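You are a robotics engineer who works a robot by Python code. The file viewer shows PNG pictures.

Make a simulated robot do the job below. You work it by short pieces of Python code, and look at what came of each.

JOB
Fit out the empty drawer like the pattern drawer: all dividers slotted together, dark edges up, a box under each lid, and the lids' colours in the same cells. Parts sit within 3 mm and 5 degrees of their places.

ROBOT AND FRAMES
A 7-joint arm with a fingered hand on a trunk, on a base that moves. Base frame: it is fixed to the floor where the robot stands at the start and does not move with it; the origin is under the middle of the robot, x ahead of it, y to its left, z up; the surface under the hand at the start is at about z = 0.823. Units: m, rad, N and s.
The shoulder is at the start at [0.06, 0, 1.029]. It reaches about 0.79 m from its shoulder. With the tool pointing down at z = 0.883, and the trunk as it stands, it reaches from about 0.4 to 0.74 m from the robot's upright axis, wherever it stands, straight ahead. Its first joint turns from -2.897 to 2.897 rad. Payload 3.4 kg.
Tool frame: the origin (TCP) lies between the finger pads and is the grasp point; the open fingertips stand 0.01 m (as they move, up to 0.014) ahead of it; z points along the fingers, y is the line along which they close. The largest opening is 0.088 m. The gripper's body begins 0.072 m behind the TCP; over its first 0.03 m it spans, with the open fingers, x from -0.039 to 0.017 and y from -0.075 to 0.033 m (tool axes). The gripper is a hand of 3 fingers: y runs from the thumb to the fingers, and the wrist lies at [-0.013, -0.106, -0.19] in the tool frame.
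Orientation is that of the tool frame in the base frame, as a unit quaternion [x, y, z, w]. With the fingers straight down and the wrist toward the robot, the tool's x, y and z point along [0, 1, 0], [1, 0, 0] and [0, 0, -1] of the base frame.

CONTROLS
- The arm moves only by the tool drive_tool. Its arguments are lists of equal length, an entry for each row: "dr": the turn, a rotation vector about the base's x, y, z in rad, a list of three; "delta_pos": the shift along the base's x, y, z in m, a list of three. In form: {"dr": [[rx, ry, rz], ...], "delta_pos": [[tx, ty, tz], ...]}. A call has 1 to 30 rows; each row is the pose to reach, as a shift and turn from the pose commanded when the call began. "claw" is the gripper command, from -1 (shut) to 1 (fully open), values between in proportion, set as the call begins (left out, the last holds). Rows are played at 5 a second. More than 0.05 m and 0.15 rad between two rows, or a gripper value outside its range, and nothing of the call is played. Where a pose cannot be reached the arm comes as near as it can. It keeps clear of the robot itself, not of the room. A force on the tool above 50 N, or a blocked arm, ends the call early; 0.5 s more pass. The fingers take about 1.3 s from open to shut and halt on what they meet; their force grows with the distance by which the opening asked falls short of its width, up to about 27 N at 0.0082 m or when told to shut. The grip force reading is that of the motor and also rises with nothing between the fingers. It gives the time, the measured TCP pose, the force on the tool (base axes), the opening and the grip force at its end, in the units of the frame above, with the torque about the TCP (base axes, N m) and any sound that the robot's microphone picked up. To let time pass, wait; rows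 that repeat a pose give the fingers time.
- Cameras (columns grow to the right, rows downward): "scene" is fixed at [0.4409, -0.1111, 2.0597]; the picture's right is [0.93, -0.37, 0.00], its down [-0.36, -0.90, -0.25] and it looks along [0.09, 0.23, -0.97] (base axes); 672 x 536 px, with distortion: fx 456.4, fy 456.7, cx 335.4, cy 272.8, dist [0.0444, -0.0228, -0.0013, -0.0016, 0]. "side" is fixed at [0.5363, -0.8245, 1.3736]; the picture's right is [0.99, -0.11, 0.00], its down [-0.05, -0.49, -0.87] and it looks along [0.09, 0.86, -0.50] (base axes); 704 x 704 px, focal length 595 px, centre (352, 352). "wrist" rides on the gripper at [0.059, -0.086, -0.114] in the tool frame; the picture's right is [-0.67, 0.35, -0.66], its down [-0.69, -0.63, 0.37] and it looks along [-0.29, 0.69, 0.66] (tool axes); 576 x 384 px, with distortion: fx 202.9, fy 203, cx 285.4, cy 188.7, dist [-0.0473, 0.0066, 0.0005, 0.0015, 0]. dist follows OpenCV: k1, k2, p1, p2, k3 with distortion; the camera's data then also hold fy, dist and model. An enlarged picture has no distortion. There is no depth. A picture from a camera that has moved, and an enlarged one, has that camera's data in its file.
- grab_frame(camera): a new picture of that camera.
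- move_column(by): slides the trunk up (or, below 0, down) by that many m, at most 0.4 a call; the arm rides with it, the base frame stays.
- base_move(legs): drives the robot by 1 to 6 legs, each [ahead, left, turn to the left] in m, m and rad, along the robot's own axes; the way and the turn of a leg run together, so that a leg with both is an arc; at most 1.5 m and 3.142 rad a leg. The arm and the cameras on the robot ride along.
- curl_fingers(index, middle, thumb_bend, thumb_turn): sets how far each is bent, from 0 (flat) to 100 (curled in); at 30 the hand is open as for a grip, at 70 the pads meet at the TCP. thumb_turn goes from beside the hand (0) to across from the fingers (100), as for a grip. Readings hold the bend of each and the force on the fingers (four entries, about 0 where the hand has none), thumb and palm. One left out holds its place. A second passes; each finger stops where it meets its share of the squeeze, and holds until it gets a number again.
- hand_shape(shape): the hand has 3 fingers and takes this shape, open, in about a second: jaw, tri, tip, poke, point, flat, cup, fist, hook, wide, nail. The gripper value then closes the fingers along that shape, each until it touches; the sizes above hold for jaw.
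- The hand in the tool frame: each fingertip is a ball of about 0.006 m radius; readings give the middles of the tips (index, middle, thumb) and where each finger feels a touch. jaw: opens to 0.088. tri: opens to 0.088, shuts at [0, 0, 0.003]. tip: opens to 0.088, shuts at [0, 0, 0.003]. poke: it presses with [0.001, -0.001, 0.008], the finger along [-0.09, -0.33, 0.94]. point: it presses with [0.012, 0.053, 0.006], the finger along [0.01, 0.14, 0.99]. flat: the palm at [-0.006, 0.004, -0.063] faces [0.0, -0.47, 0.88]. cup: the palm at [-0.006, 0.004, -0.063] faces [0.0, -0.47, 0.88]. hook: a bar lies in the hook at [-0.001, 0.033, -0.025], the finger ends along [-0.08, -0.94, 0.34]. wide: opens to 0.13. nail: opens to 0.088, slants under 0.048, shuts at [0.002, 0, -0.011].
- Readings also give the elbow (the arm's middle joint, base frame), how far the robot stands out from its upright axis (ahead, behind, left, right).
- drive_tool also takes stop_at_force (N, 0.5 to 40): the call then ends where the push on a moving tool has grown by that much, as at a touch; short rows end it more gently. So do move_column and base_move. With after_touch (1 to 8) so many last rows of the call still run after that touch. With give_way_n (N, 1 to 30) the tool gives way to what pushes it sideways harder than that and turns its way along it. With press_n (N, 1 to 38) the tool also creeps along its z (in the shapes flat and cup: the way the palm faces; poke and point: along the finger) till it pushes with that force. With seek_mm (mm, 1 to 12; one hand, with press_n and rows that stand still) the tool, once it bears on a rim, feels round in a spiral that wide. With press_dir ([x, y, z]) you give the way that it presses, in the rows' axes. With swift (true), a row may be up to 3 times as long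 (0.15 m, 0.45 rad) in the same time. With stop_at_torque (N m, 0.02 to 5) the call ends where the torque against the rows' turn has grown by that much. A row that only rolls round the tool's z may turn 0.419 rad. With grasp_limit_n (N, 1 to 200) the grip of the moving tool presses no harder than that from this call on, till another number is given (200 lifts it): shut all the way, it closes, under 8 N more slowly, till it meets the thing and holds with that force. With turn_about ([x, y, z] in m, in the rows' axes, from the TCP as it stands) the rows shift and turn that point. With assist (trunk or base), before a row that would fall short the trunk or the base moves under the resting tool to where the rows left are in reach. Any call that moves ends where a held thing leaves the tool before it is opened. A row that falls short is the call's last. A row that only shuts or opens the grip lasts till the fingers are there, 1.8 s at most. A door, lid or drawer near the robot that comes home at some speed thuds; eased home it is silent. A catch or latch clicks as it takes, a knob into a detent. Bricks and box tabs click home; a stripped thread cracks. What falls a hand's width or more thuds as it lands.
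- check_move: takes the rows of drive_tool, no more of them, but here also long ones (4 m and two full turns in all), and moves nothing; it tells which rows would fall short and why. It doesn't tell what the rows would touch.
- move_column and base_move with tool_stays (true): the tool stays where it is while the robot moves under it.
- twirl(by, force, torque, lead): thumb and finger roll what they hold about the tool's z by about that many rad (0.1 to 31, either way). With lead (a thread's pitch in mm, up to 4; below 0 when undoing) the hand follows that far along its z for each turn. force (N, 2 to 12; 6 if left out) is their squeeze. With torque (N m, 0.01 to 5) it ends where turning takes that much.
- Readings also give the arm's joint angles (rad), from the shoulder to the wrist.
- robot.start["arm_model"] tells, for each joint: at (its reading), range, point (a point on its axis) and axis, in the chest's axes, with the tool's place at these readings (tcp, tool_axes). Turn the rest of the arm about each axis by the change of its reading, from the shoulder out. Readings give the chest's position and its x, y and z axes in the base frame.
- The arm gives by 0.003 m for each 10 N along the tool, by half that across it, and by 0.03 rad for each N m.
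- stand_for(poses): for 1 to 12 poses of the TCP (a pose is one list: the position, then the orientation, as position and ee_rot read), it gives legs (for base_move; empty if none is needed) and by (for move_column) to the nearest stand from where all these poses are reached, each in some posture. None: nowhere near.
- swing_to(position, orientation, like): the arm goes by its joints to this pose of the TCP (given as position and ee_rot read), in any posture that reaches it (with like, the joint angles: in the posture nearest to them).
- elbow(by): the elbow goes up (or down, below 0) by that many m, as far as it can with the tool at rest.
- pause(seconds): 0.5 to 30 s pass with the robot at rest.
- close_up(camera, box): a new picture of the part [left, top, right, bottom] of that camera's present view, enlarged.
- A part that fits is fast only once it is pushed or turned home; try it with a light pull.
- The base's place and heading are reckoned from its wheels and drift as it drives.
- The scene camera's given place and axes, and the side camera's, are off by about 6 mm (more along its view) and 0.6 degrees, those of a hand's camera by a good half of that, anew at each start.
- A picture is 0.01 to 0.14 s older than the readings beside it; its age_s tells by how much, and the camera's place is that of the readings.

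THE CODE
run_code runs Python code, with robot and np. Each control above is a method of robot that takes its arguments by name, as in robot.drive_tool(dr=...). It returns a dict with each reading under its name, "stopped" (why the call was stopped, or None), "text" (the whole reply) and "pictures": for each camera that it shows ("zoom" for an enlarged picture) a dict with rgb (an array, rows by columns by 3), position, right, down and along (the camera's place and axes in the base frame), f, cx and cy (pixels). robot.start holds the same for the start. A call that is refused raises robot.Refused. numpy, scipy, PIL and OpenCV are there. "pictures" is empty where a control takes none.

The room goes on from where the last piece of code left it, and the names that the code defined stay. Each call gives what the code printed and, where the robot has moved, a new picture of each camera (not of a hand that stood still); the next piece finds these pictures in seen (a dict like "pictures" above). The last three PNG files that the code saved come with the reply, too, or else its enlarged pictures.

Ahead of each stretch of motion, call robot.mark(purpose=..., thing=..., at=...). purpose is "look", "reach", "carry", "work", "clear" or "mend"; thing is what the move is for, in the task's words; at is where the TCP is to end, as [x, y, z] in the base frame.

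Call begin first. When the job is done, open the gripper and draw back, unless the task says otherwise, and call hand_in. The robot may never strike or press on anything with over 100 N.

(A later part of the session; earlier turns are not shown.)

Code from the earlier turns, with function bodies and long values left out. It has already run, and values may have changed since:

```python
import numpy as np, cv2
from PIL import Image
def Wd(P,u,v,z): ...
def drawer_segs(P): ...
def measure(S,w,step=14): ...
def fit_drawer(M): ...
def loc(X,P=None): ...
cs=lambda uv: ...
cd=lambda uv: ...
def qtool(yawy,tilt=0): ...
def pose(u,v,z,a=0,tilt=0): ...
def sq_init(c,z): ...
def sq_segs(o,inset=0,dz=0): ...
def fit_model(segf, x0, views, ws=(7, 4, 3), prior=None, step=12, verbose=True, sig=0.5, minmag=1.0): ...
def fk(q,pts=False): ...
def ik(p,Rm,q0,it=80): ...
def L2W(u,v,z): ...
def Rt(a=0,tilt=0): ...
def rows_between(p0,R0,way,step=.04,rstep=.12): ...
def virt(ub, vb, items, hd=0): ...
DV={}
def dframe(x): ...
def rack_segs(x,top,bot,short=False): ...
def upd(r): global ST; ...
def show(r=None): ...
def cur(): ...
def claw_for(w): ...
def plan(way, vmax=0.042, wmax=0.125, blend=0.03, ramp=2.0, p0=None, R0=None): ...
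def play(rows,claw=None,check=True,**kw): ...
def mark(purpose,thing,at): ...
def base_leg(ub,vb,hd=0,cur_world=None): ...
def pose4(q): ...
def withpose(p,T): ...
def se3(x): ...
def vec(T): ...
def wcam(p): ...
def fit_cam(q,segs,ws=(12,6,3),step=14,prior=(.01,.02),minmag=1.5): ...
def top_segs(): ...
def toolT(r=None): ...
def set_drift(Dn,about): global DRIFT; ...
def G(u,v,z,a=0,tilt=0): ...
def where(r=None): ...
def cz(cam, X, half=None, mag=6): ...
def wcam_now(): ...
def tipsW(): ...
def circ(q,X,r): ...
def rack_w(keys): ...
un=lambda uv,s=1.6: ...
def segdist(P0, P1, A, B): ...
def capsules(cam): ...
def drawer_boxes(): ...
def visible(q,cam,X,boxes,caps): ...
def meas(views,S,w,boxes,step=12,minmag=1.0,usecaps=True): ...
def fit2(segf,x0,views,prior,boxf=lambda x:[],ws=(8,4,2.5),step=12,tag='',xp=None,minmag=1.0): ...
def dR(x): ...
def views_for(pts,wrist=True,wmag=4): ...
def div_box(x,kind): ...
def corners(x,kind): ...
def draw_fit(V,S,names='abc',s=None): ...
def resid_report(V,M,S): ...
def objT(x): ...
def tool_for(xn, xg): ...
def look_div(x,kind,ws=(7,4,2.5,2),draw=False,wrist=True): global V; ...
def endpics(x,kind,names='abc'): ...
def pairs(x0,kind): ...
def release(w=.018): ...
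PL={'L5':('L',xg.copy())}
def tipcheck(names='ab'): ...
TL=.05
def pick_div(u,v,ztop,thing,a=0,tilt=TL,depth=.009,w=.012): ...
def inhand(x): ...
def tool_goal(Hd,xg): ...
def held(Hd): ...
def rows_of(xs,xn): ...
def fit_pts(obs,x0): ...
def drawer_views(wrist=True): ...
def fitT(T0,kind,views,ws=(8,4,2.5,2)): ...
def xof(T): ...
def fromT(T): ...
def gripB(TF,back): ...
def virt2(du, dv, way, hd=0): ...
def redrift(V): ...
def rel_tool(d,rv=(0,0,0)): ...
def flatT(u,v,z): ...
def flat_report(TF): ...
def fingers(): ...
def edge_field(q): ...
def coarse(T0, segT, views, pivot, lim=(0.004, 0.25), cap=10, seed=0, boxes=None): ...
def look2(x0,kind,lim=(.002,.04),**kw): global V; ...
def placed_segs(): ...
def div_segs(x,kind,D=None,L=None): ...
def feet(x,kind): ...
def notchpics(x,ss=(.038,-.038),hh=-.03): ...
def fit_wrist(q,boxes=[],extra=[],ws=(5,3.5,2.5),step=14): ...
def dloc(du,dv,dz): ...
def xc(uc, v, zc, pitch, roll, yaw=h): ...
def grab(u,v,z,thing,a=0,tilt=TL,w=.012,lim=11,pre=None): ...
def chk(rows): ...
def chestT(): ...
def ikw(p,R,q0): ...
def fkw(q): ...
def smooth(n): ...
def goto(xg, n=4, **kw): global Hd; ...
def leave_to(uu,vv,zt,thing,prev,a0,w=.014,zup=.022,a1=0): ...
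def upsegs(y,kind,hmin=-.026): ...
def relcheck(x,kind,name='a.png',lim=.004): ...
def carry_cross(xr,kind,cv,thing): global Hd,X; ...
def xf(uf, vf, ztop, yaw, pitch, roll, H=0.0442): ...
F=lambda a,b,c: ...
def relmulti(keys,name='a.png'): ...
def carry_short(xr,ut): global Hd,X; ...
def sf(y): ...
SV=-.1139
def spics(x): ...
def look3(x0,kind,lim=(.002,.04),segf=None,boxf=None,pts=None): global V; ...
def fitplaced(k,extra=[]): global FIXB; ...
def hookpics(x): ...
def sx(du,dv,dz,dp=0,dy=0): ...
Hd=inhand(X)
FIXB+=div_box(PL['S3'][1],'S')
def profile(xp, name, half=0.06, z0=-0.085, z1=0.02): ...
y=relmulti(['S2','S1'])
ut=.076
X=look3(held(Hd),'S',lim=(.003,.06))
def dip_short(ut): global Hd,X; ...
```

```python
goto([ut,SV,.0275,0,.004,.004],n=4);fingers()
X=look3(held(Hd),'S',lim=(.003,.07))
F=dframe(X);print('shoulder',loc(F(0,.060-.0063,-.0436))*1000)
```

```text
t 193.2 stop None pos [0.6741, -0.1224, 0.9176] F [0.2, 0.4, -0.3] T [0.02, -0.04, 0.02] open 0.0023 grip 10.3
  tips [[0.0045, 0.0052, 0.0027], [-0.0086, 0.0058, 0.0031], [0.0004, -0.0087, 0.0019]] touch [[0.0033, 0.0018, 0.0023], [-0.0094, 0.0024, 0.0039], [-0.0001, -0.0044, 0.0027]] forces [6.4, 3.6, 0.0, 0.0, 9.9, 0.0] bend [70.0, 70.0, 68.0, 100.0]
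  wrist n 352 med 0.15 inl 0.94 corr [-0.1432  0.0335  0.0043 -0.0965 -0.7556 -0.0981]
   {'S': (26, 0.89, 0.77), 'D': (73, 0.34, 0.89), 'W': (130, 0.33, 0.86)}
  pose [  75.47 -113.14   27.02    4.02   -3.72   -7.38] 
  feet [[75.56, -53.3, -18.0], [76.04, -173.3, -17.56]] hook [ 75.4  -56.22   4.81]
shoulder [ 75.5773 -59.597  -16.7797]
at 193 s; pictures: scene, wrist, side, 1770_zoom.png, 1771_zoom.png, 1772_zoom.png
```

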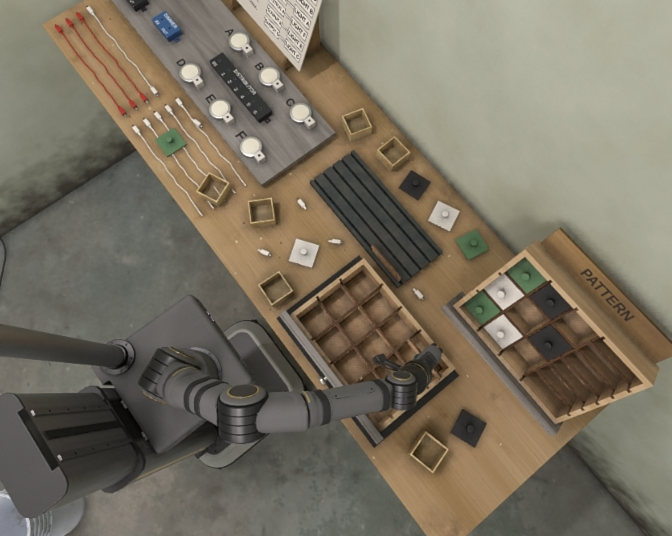

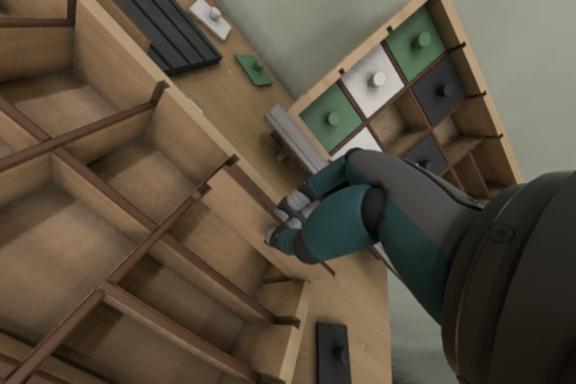

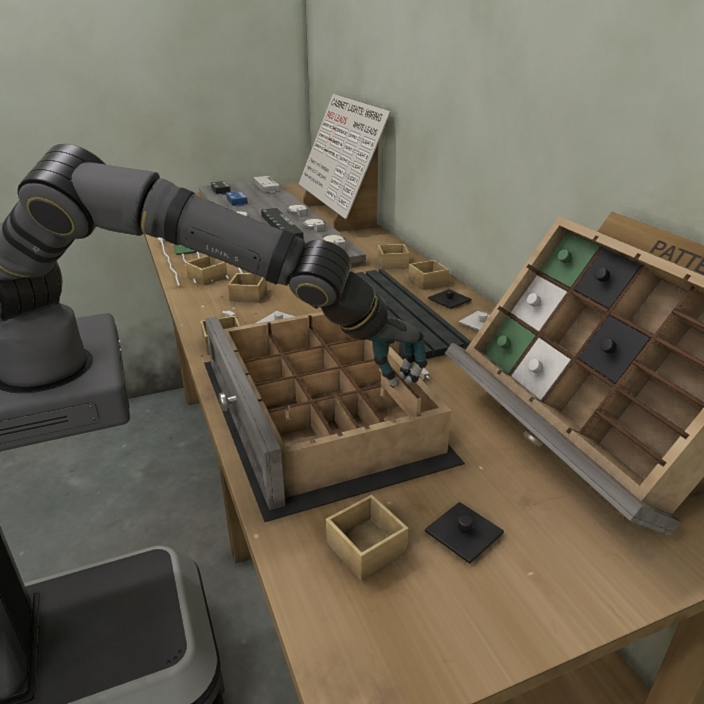

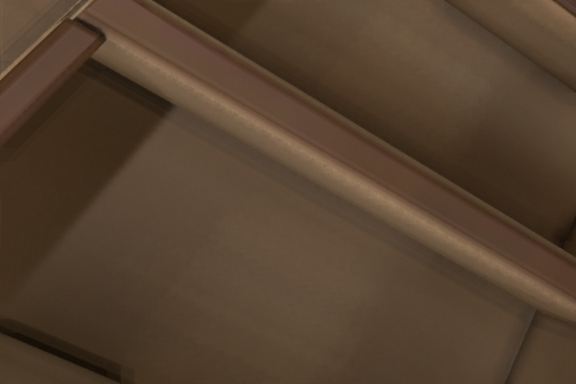

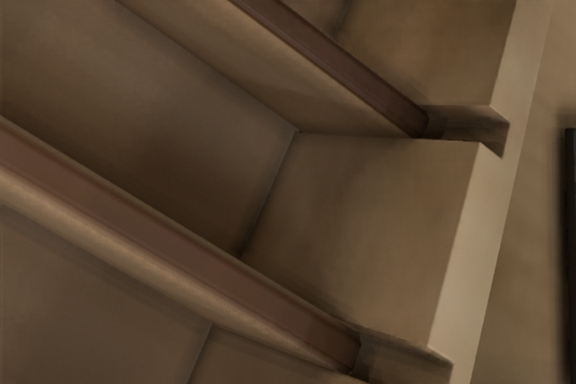

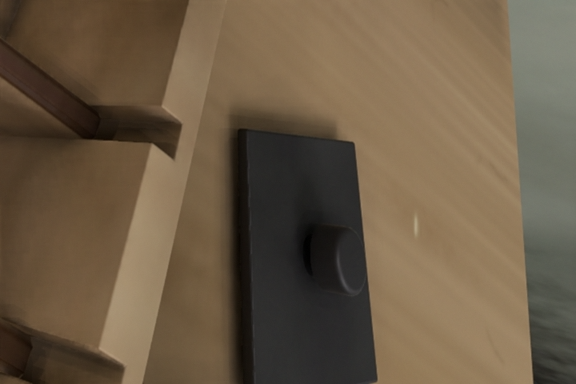

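```python
Hd=inhand(X)
r=play([dloc(.0002,-.0005,-.003),dloc(.0003,-.0005,-.009),dloc(.0003,-.0005,-.016),dloc(.0003,-.0005,-.0208),dloc(.0003,-.0005,-.0228)]);show();fingers()
X=look3(held(Hd),'S',lim=(.003,.05));hookpics(X);xn=fitplaced('C2',div_box(X,'S'))
```

```text
t 194.6 stop None pos [0.6743, -0.1231, 0.8956] F [-0.8, -0.1, 0.1] T [0.0, 0.0, 0.0] open 0.0029 grip 11.4
  tips [[0.0045, 0.0052, 0.0027], [-0.0086, 0.0058, 0.0031], [0.0004, -0.0087, 0.0019]] touch [[0.0041, 0.0016, 0.0031], [-0.0086, 0.002, 0.003], [-0.0003, -0.0047, 0.0013]] forces [6.5, 3.6, 0.0, 0.0, 9.9, 0.0] bend [70.0, 70.0, 68.0, 100.0]
  wrist n 335 med 0.18 inl 0.94 corr [-0.0385  0.2867  0.0183 -1.0369 -0.3048 -0.3016]
   {'S': (29, 0.93, 0.55), 'D': (53, 0.49, 0.85), 'W': (115, 0.18, 0.97)}
  pose [  74.99 -113.98    5.01    7.9   -11.25   -2.8 ] 
  feet [[74.65, -54.49, -40.46], [75.6, -174.47, -39.11]] hook [ 74.61 -57.23 -17.63]
   {'S': (30, 0.24, 1.0), 'D': (61, 0.45, 0.8), 'W': (344, 0.2, 0.98)}
C2 [    0.29   -55.68   -21.13 -1570.38     3.74    10.5 ]
at 195 s; pictures: scene, wrist, side, a.png
```

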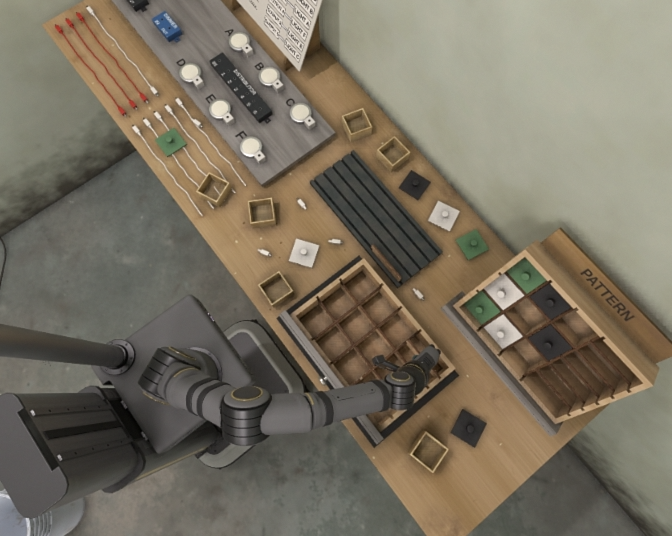

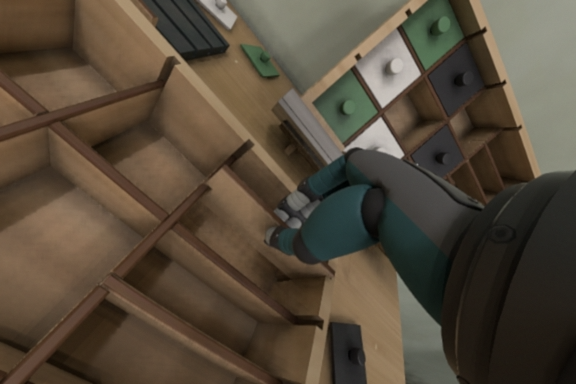

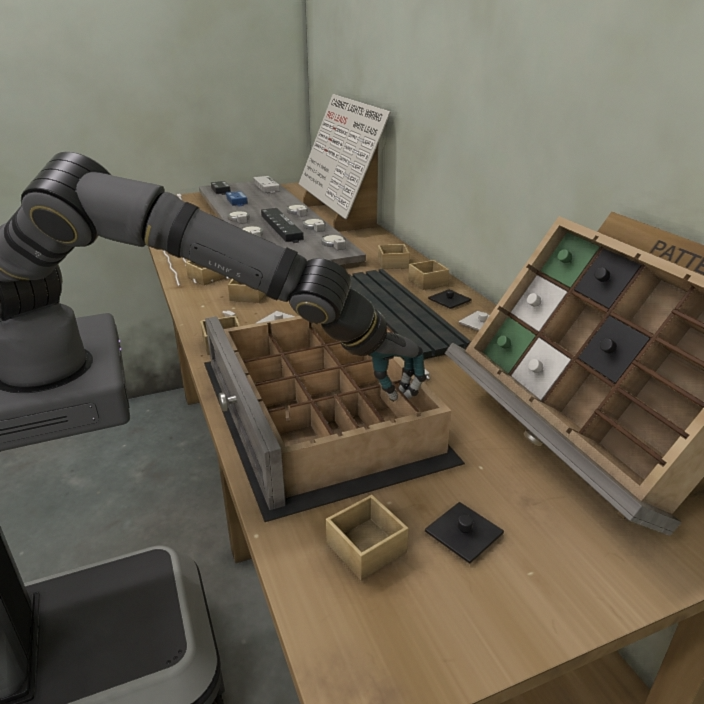

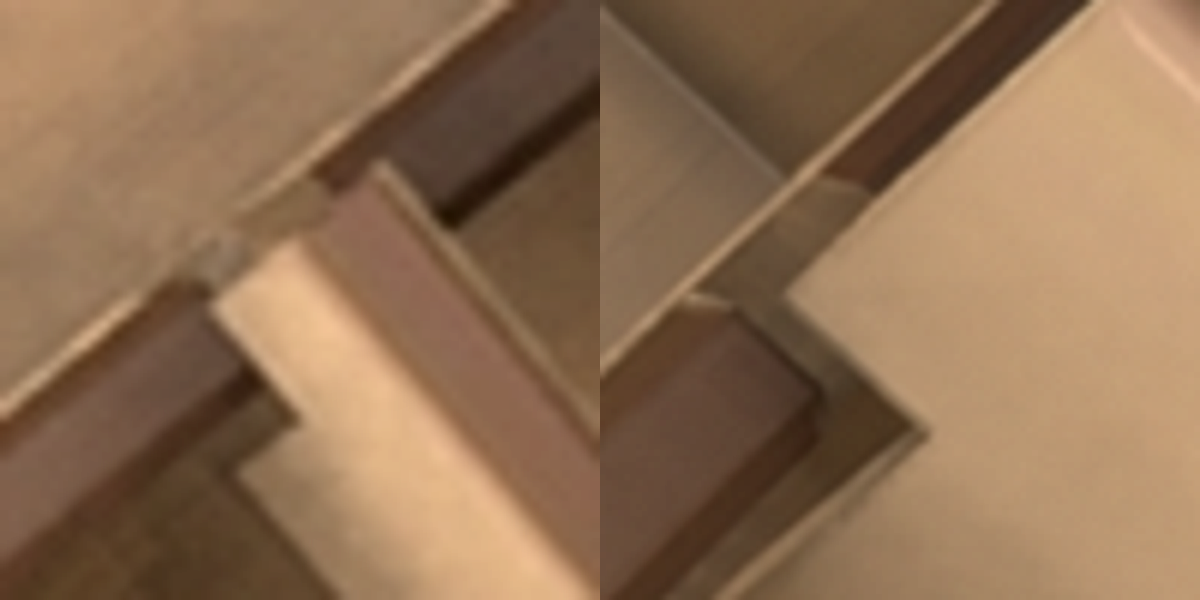

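```python
Hd=inhand(X)
r=play([dloc(.0007,.0003,-.001),dloc(.001,.0004,-.0024)]);show();fingers()
X=look3(held(Hd),'S',lim=(.003,.05));hookpics(X)
```

```text
t 195.3 stop None pos [0.6764, -0.1218, 0.8937] F [-0.2, 0.2, 0.7] T [-0.03, 0.03, 0.0] open 0.0029 grip 11.2
  tips [[0.0045, 0.0052, 0.0027], [-0.0086, 0.0058, 0.0031], [0.0004, -0.0087, 0.0019]] touch [[0.0045, 0.0017, 0.0027], [-0.009, 0.0018, 0.0036], [-0.0001, -0.0033, 0.0023]] forces [6.6, 3.2, 0.1, 0.0, 9.9, 0.0] bend [70.0, 70.0, 68.0, 100.0]
  wrist n 329 med 0.17 inl 0.92 corr [ 0.1204  0.5708  0.3262 -1.8237  2.1225 -1.5576]
   {'S': (29, 1.06, 0.45), 'D': (46, 0.32, 0.74), 'W': (113, 0.19, 0.99)}
  pose [  77.04 -112.39    2.57   -9.43   -9.53    0.84] 
  feet [[77.57, -52.83, -42.8], [76.44, -172.82, -41.66]] hook [ 77.56 -55.61 -19.98]
at 195 s; pictures: scene, wrist, side, a.png
```

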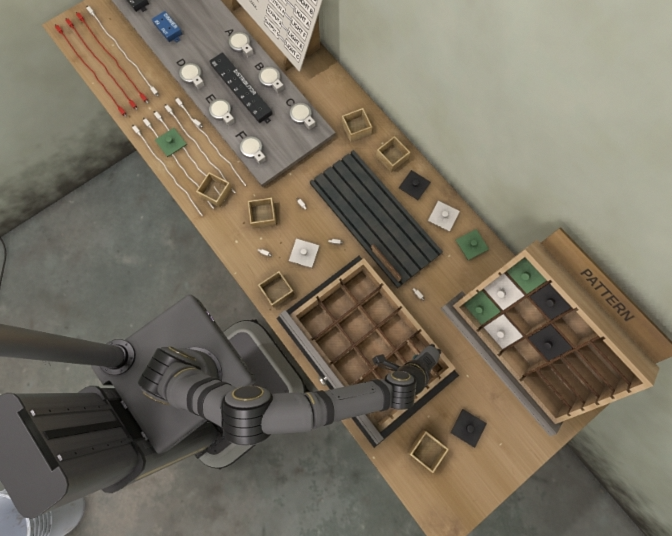

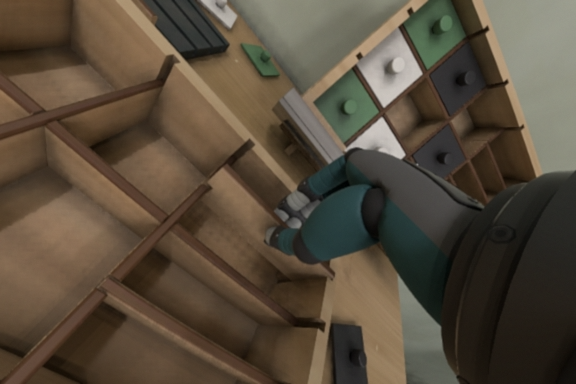

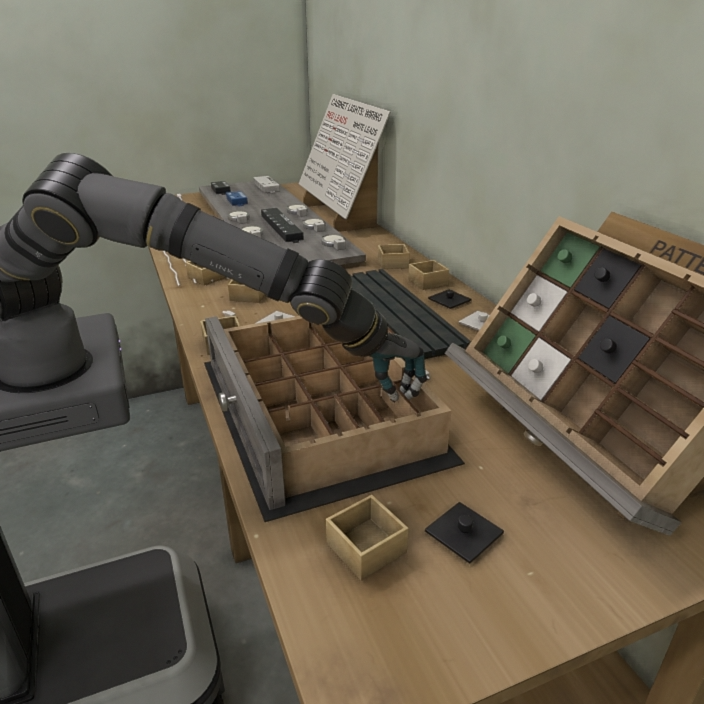

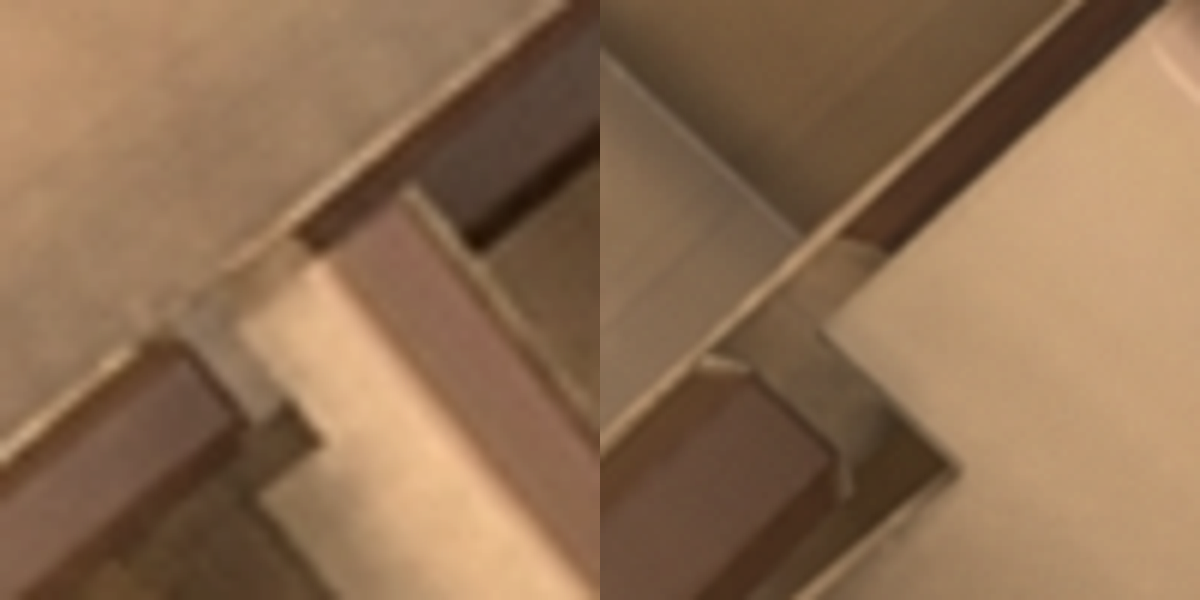

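```python
Hd=inhand(X)
r=play([dloc(-.0003,0,-.0008),dloc(-.0006,0,-.0014),dloc(-.0009,0,-.002),dloc(-.0012,0,-.0027),dloc(-.0014,0,-.0036)],stop_at_force=4);show();fingers()
X=look3(held(Hd),'S',lim=(.003,.07));hookpics(X)
```

```text
t 196.6 stop None pos [0.6745, -0.1228, 0.8881] F [-0.6, 0.4, 0.0] T [0.01, 0.01, 0.01] open 0.0029 grip 11.0
  tips [[0.0045, 0.0052, 0.0027], [-0.0086, 0.0058, 0.0031], [0.0004, -0.0087, 0.0019]] touch [[0.0038, 0.0024, 0.0029], [-0.0094, 0.0021, 0.004], [-0.0001, -0.0043, 0.0021]] forces [6.3, 3.7, 0.0, 0.1, 9.9, 0.1] bend [70.0, 70.0, 68.0, 100.0]
  wrist n 280 med 0.18 inl 0.91 corr [ 0.3171  0.9931  0.5303 -3.0008  3.858  -2.4363]
   {'S': (25, 0.29, 0.8), 'D': (42, 0.42, 0.86), 'W': (116, 0.22, 0.94)}
  pose [  76.65 -113.57   -2.16    8.68   -5.14    2.79] 
  feet [[76.0, -53.81, -47.26], [77.04, -173.8, -46.65]] hook [ 76.09 -56.69 -24.45]
at 197 s; pictures: scene, wrist, side, a.png
```

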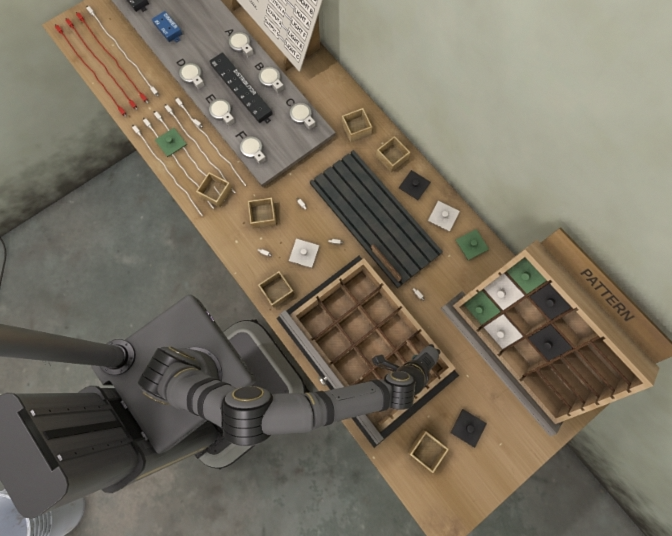

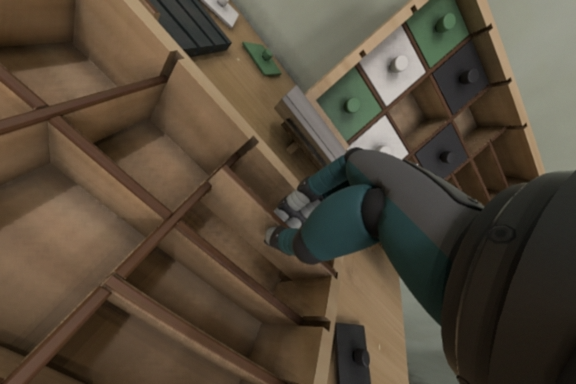

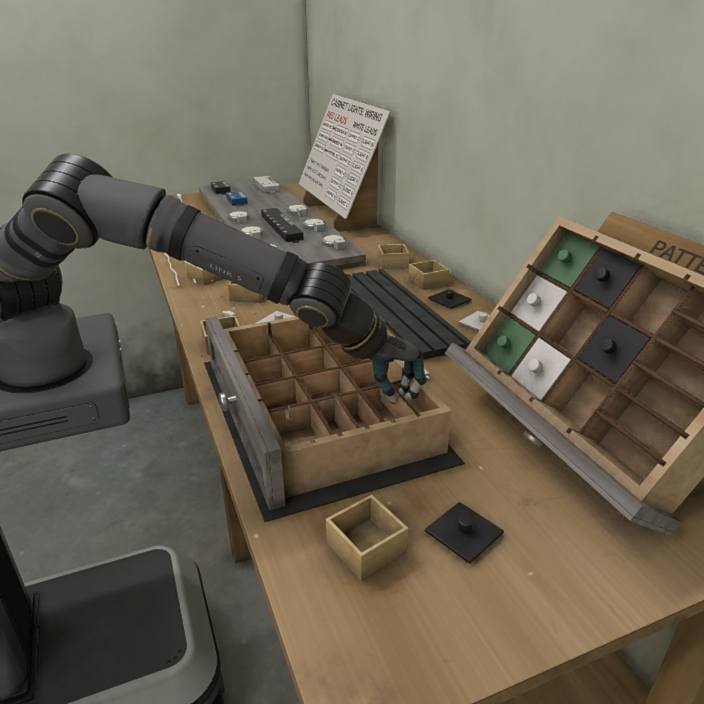

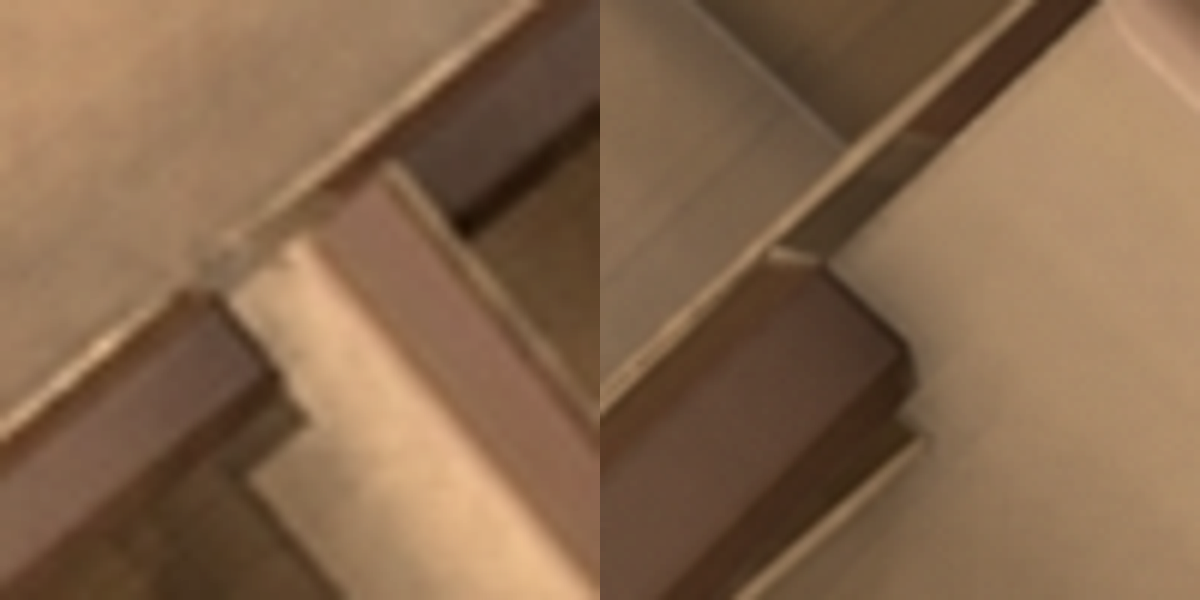

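```python
Hd=inhand(X)
r=play([dloc(.0002,.0006,-.002),dloc(.0003,.001,-.006),dloc(.0003,.001,-.0095),dloc(.0003,.001,-.0115)],stop_at_force=3);show();fingers();print(where())
q=cz('side',L2W(.095,-.12,0),half=45);Image.fromarray(np.clip(cv2.resize(q['rgb'],None,fx=1.7,fy=1.7)*1.3,0,255).astype(np.uint8)).save('a.png')
q=cz('scene',L2W(.085,-.11,0),half=45);Image.fromarray(np.clip(cv2.resize(q['rgb'],None,fx=1.7,fy=1.7)*1.3,0,255).astype(np.uint8)).save('b.png')
```

```text
t 197.8 stop None pos [0.6753, -0.1206, 0.877] F [1.5, 0.7, 0.4] T [0.0, 0.01, 0.04] open 0.0029 grip 11.6
  tips [[0.0045, 0.0052, 0.0027], [-0.0086, 0.0058, 0.0031], [0.0004, -0.0087, 0.0019]] touch [[0.0039, 0.0015, 0.004], [-0.0087, 0.0019, 0.0031], [0.0005, -0.0039, 0.0016]] forces [6.6, 3.8, 0.1, 0.0, 9.7, 0.0] bend [70.0, 70.0, 68.0, 100.0]
(array([ 0.0785, -0.111 , -0.0198]), array([-0.0316, -0.0612,  0.005 ]))
at 198 s; pictures: scene, wrist, side, a.png, b.png
```

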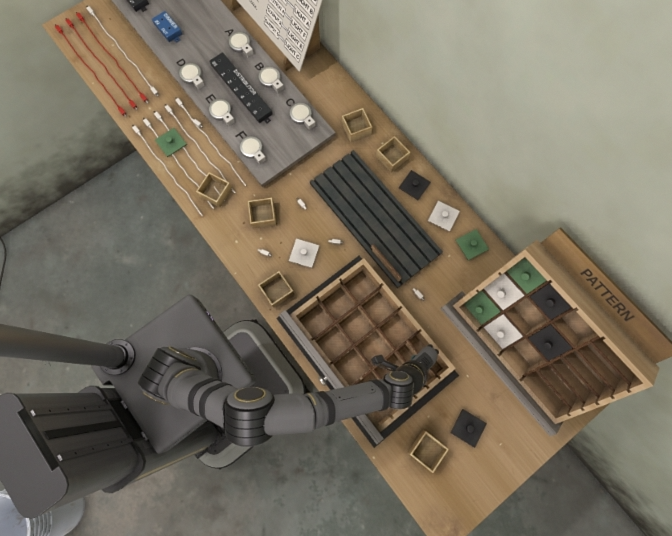

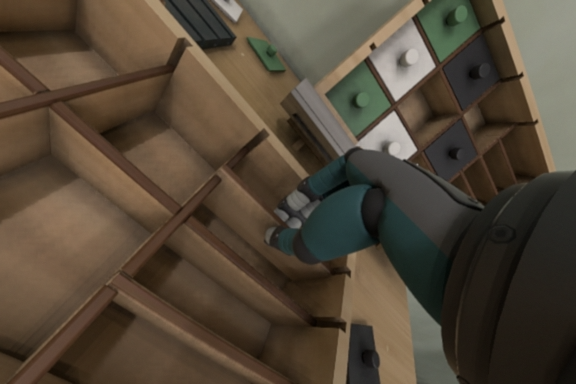

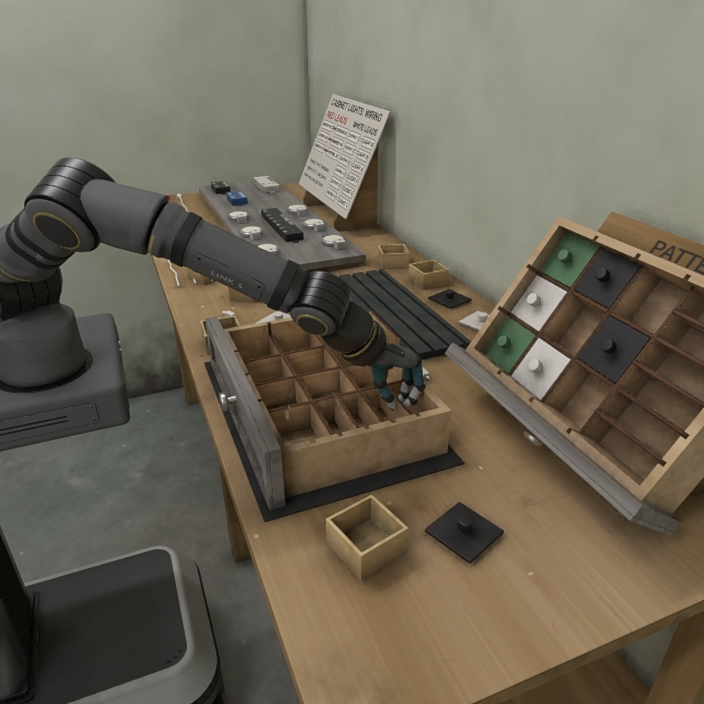

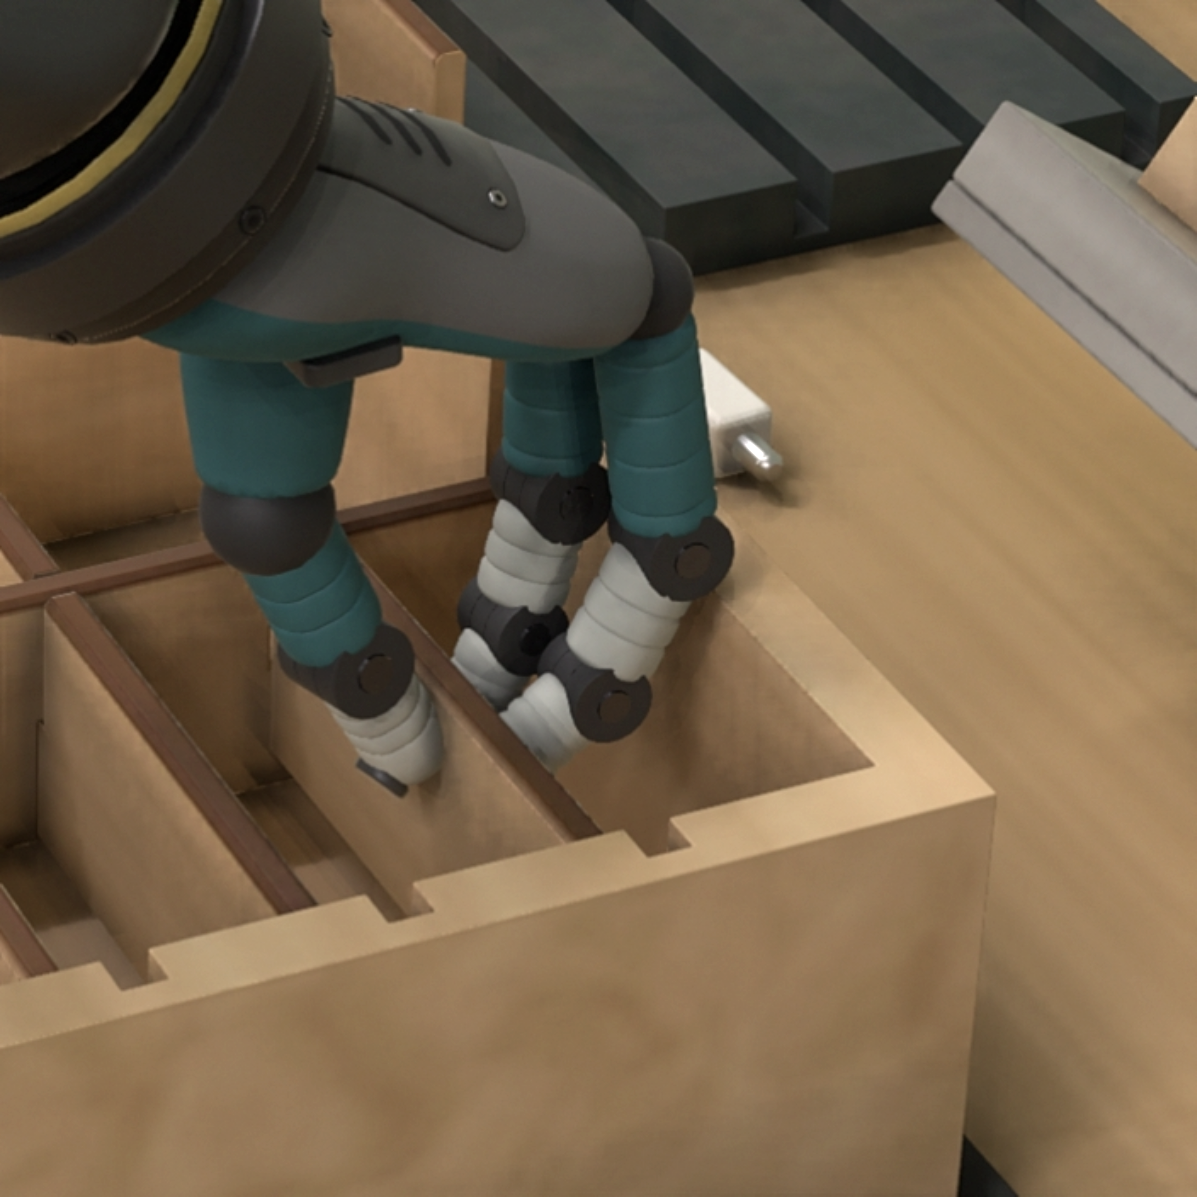

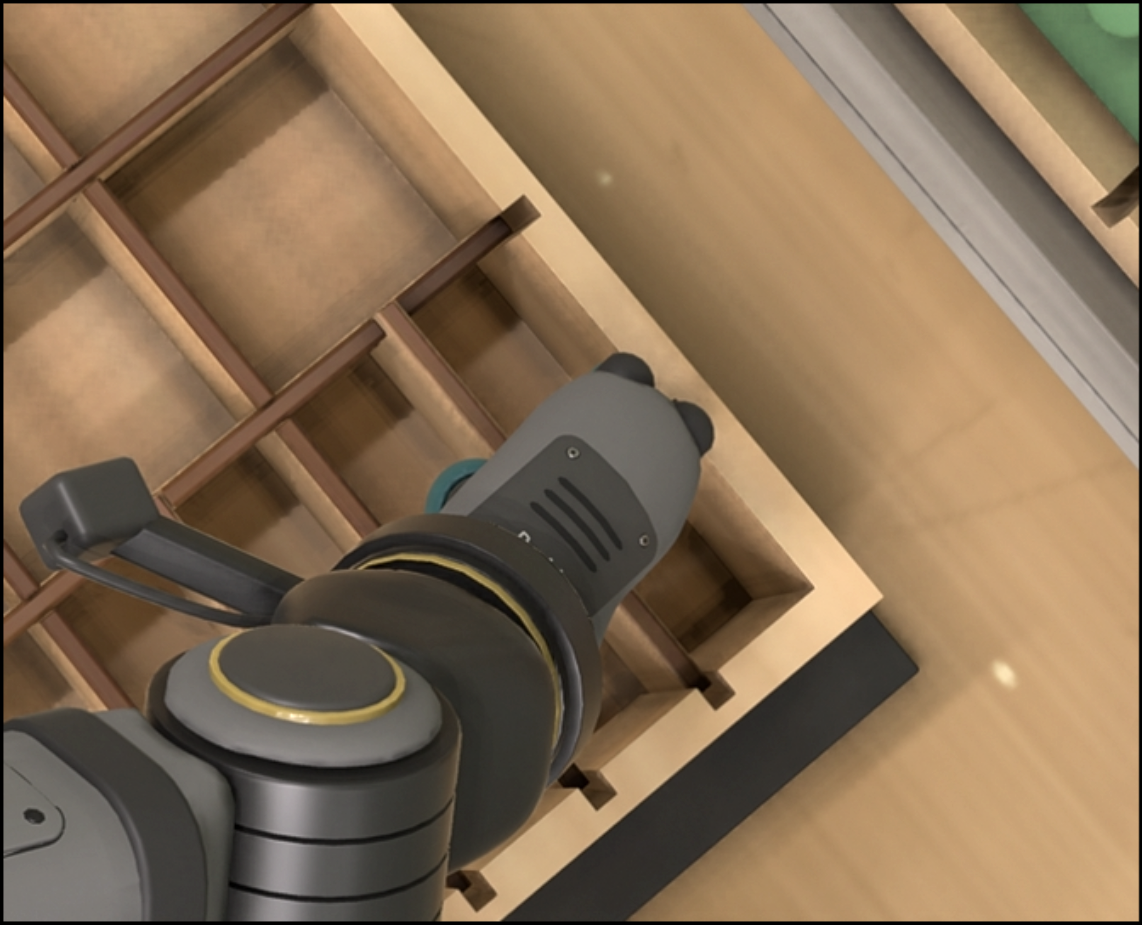

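```python
mark('clear','short divider',cur()[0]+[0,0,.04])
r=play([dloc(0,0,.001)],claw=claw_for(.0095),check=False);show();fingers();print(r.get('sound'),[k for k in r])
X=look3(np.array([.076,-.1135,-.0213,0,0,0]),'S',lim=(.003,.03));spics(X)
```

```text
t 198.6 stop None pos [0.6751, -0.1209, 0.8775] F [0.1, -0.6, 0.6] T [-0.01, -0.04, -0.01] open 0.0064 grip 0.0
  tips [[0.0042, 0.0078, 0.004], [-0.0087, 0.0092, 0.0038], [0.0007, -0.0114, 0.0018]] touch None forces [0.0, 0.1, 0.1, 0.0, 0.1, 0.0] bend [67.0, 66.0, 66.0, 100.0]
None ['stopped', 'text', 'time_s', 'position', 'ee_rot', 'contact_force', 'wrist_torque', 'opening', 'grasp_force', 'shape', 'bend', 'finger forces', 'fingertips', 'joint angles', 'elbow', "joints allow a turn about the tool's z of", 'trunk travel left (down, up)', 'robot x, y, heading', 'stands out', 'chest position', 'chest axes', 'pictures']
  wrist n 235 med 0.19 inl 0.93 corr [ 0.4346  0.6924  0.2229 -2.3962  2.5155 -0.6486]
   {'S': (23, 0.32, 0.61), 'D': (17, 0.3, 0.82), 'W': (75, 0.37, 0.77)}
  pose [  76.85 -111.74  -22.35   -6.88  -17.18    0.27] 
  feet [[77.24, -52.52, -68.17], [76.42, -172.5, -66.11]] hook [ 77.23 -55.13 -45.33]
at 199 s; pictures: scene, wrist, side, a.png
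```

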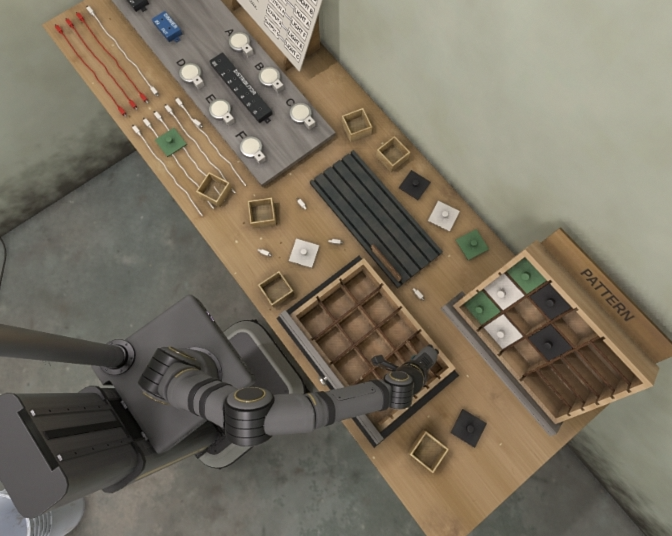

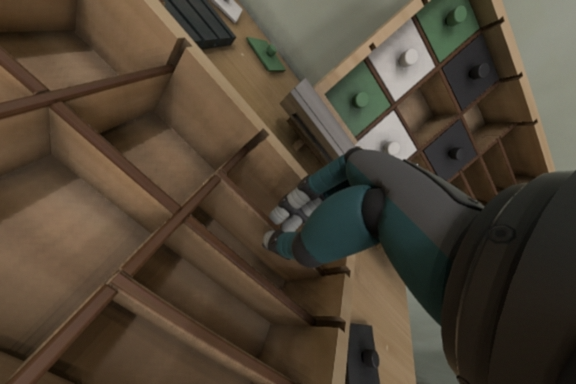

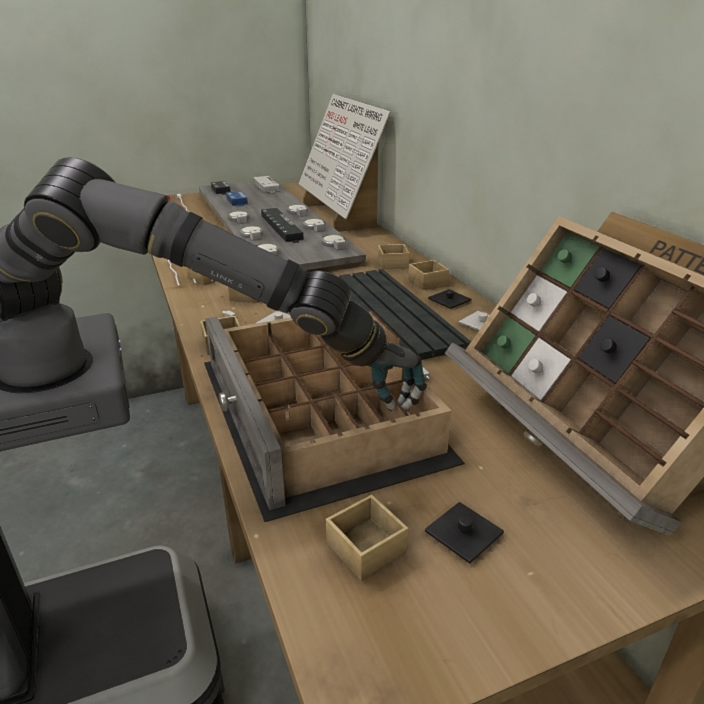

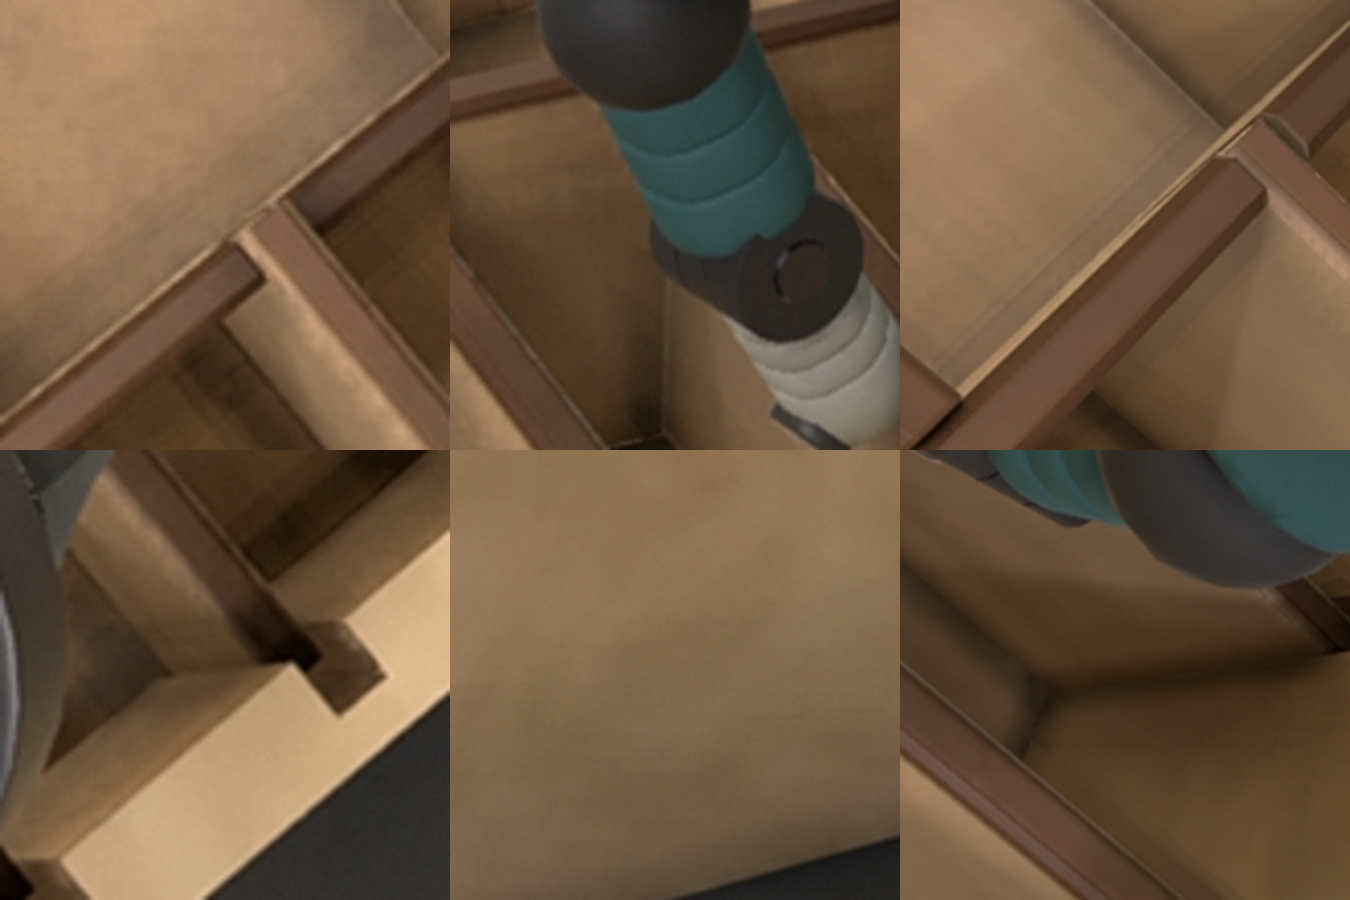

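```python
PL['S2']=('S',np.array([.076,-.1130,-.0213,0,0,0]));FIXB+=div_box(PL['S2'][1],'S')
uu,vv,zt=DV['S1'][:3];uu-=.001;vv+=.001
u,v,z=where()[0];p0,R0=cur()
mark('reach','short divider',G(uu,vv,zt-.006)[0])
rows=plan([(p0+[0,0,.022-z],R0),G((u+uu)/2,(v+vv)/2,.04,0,TL),G(uu,vv,zt+.04,0,TL),G(uu,vv,zt+.022,0,TL)],blend=[.02,.08,.02],vmax=.04,ramp=2.5)
r=play(rows);show();print(where())
y=relmulti(['S1'])
```

```text
t 201.4 stop None pos [0.6926, 0.1495, 0.8922] F [-0.4, 0.1, -0.4] T [-0.01, 0.01, -0.03] open 0.0096 grip 0.1
(array([ 0.1705,  0.1435, -0.0046]), array([ 0.0044, -0.0492, -0.0034]))
   {'W': (21, 0.28, 0.9)}
  seen - known mm [ -0.59   0.21  -3.41 -16.92]
at 201 s; pictures: scene, wrist, side, a.png
```

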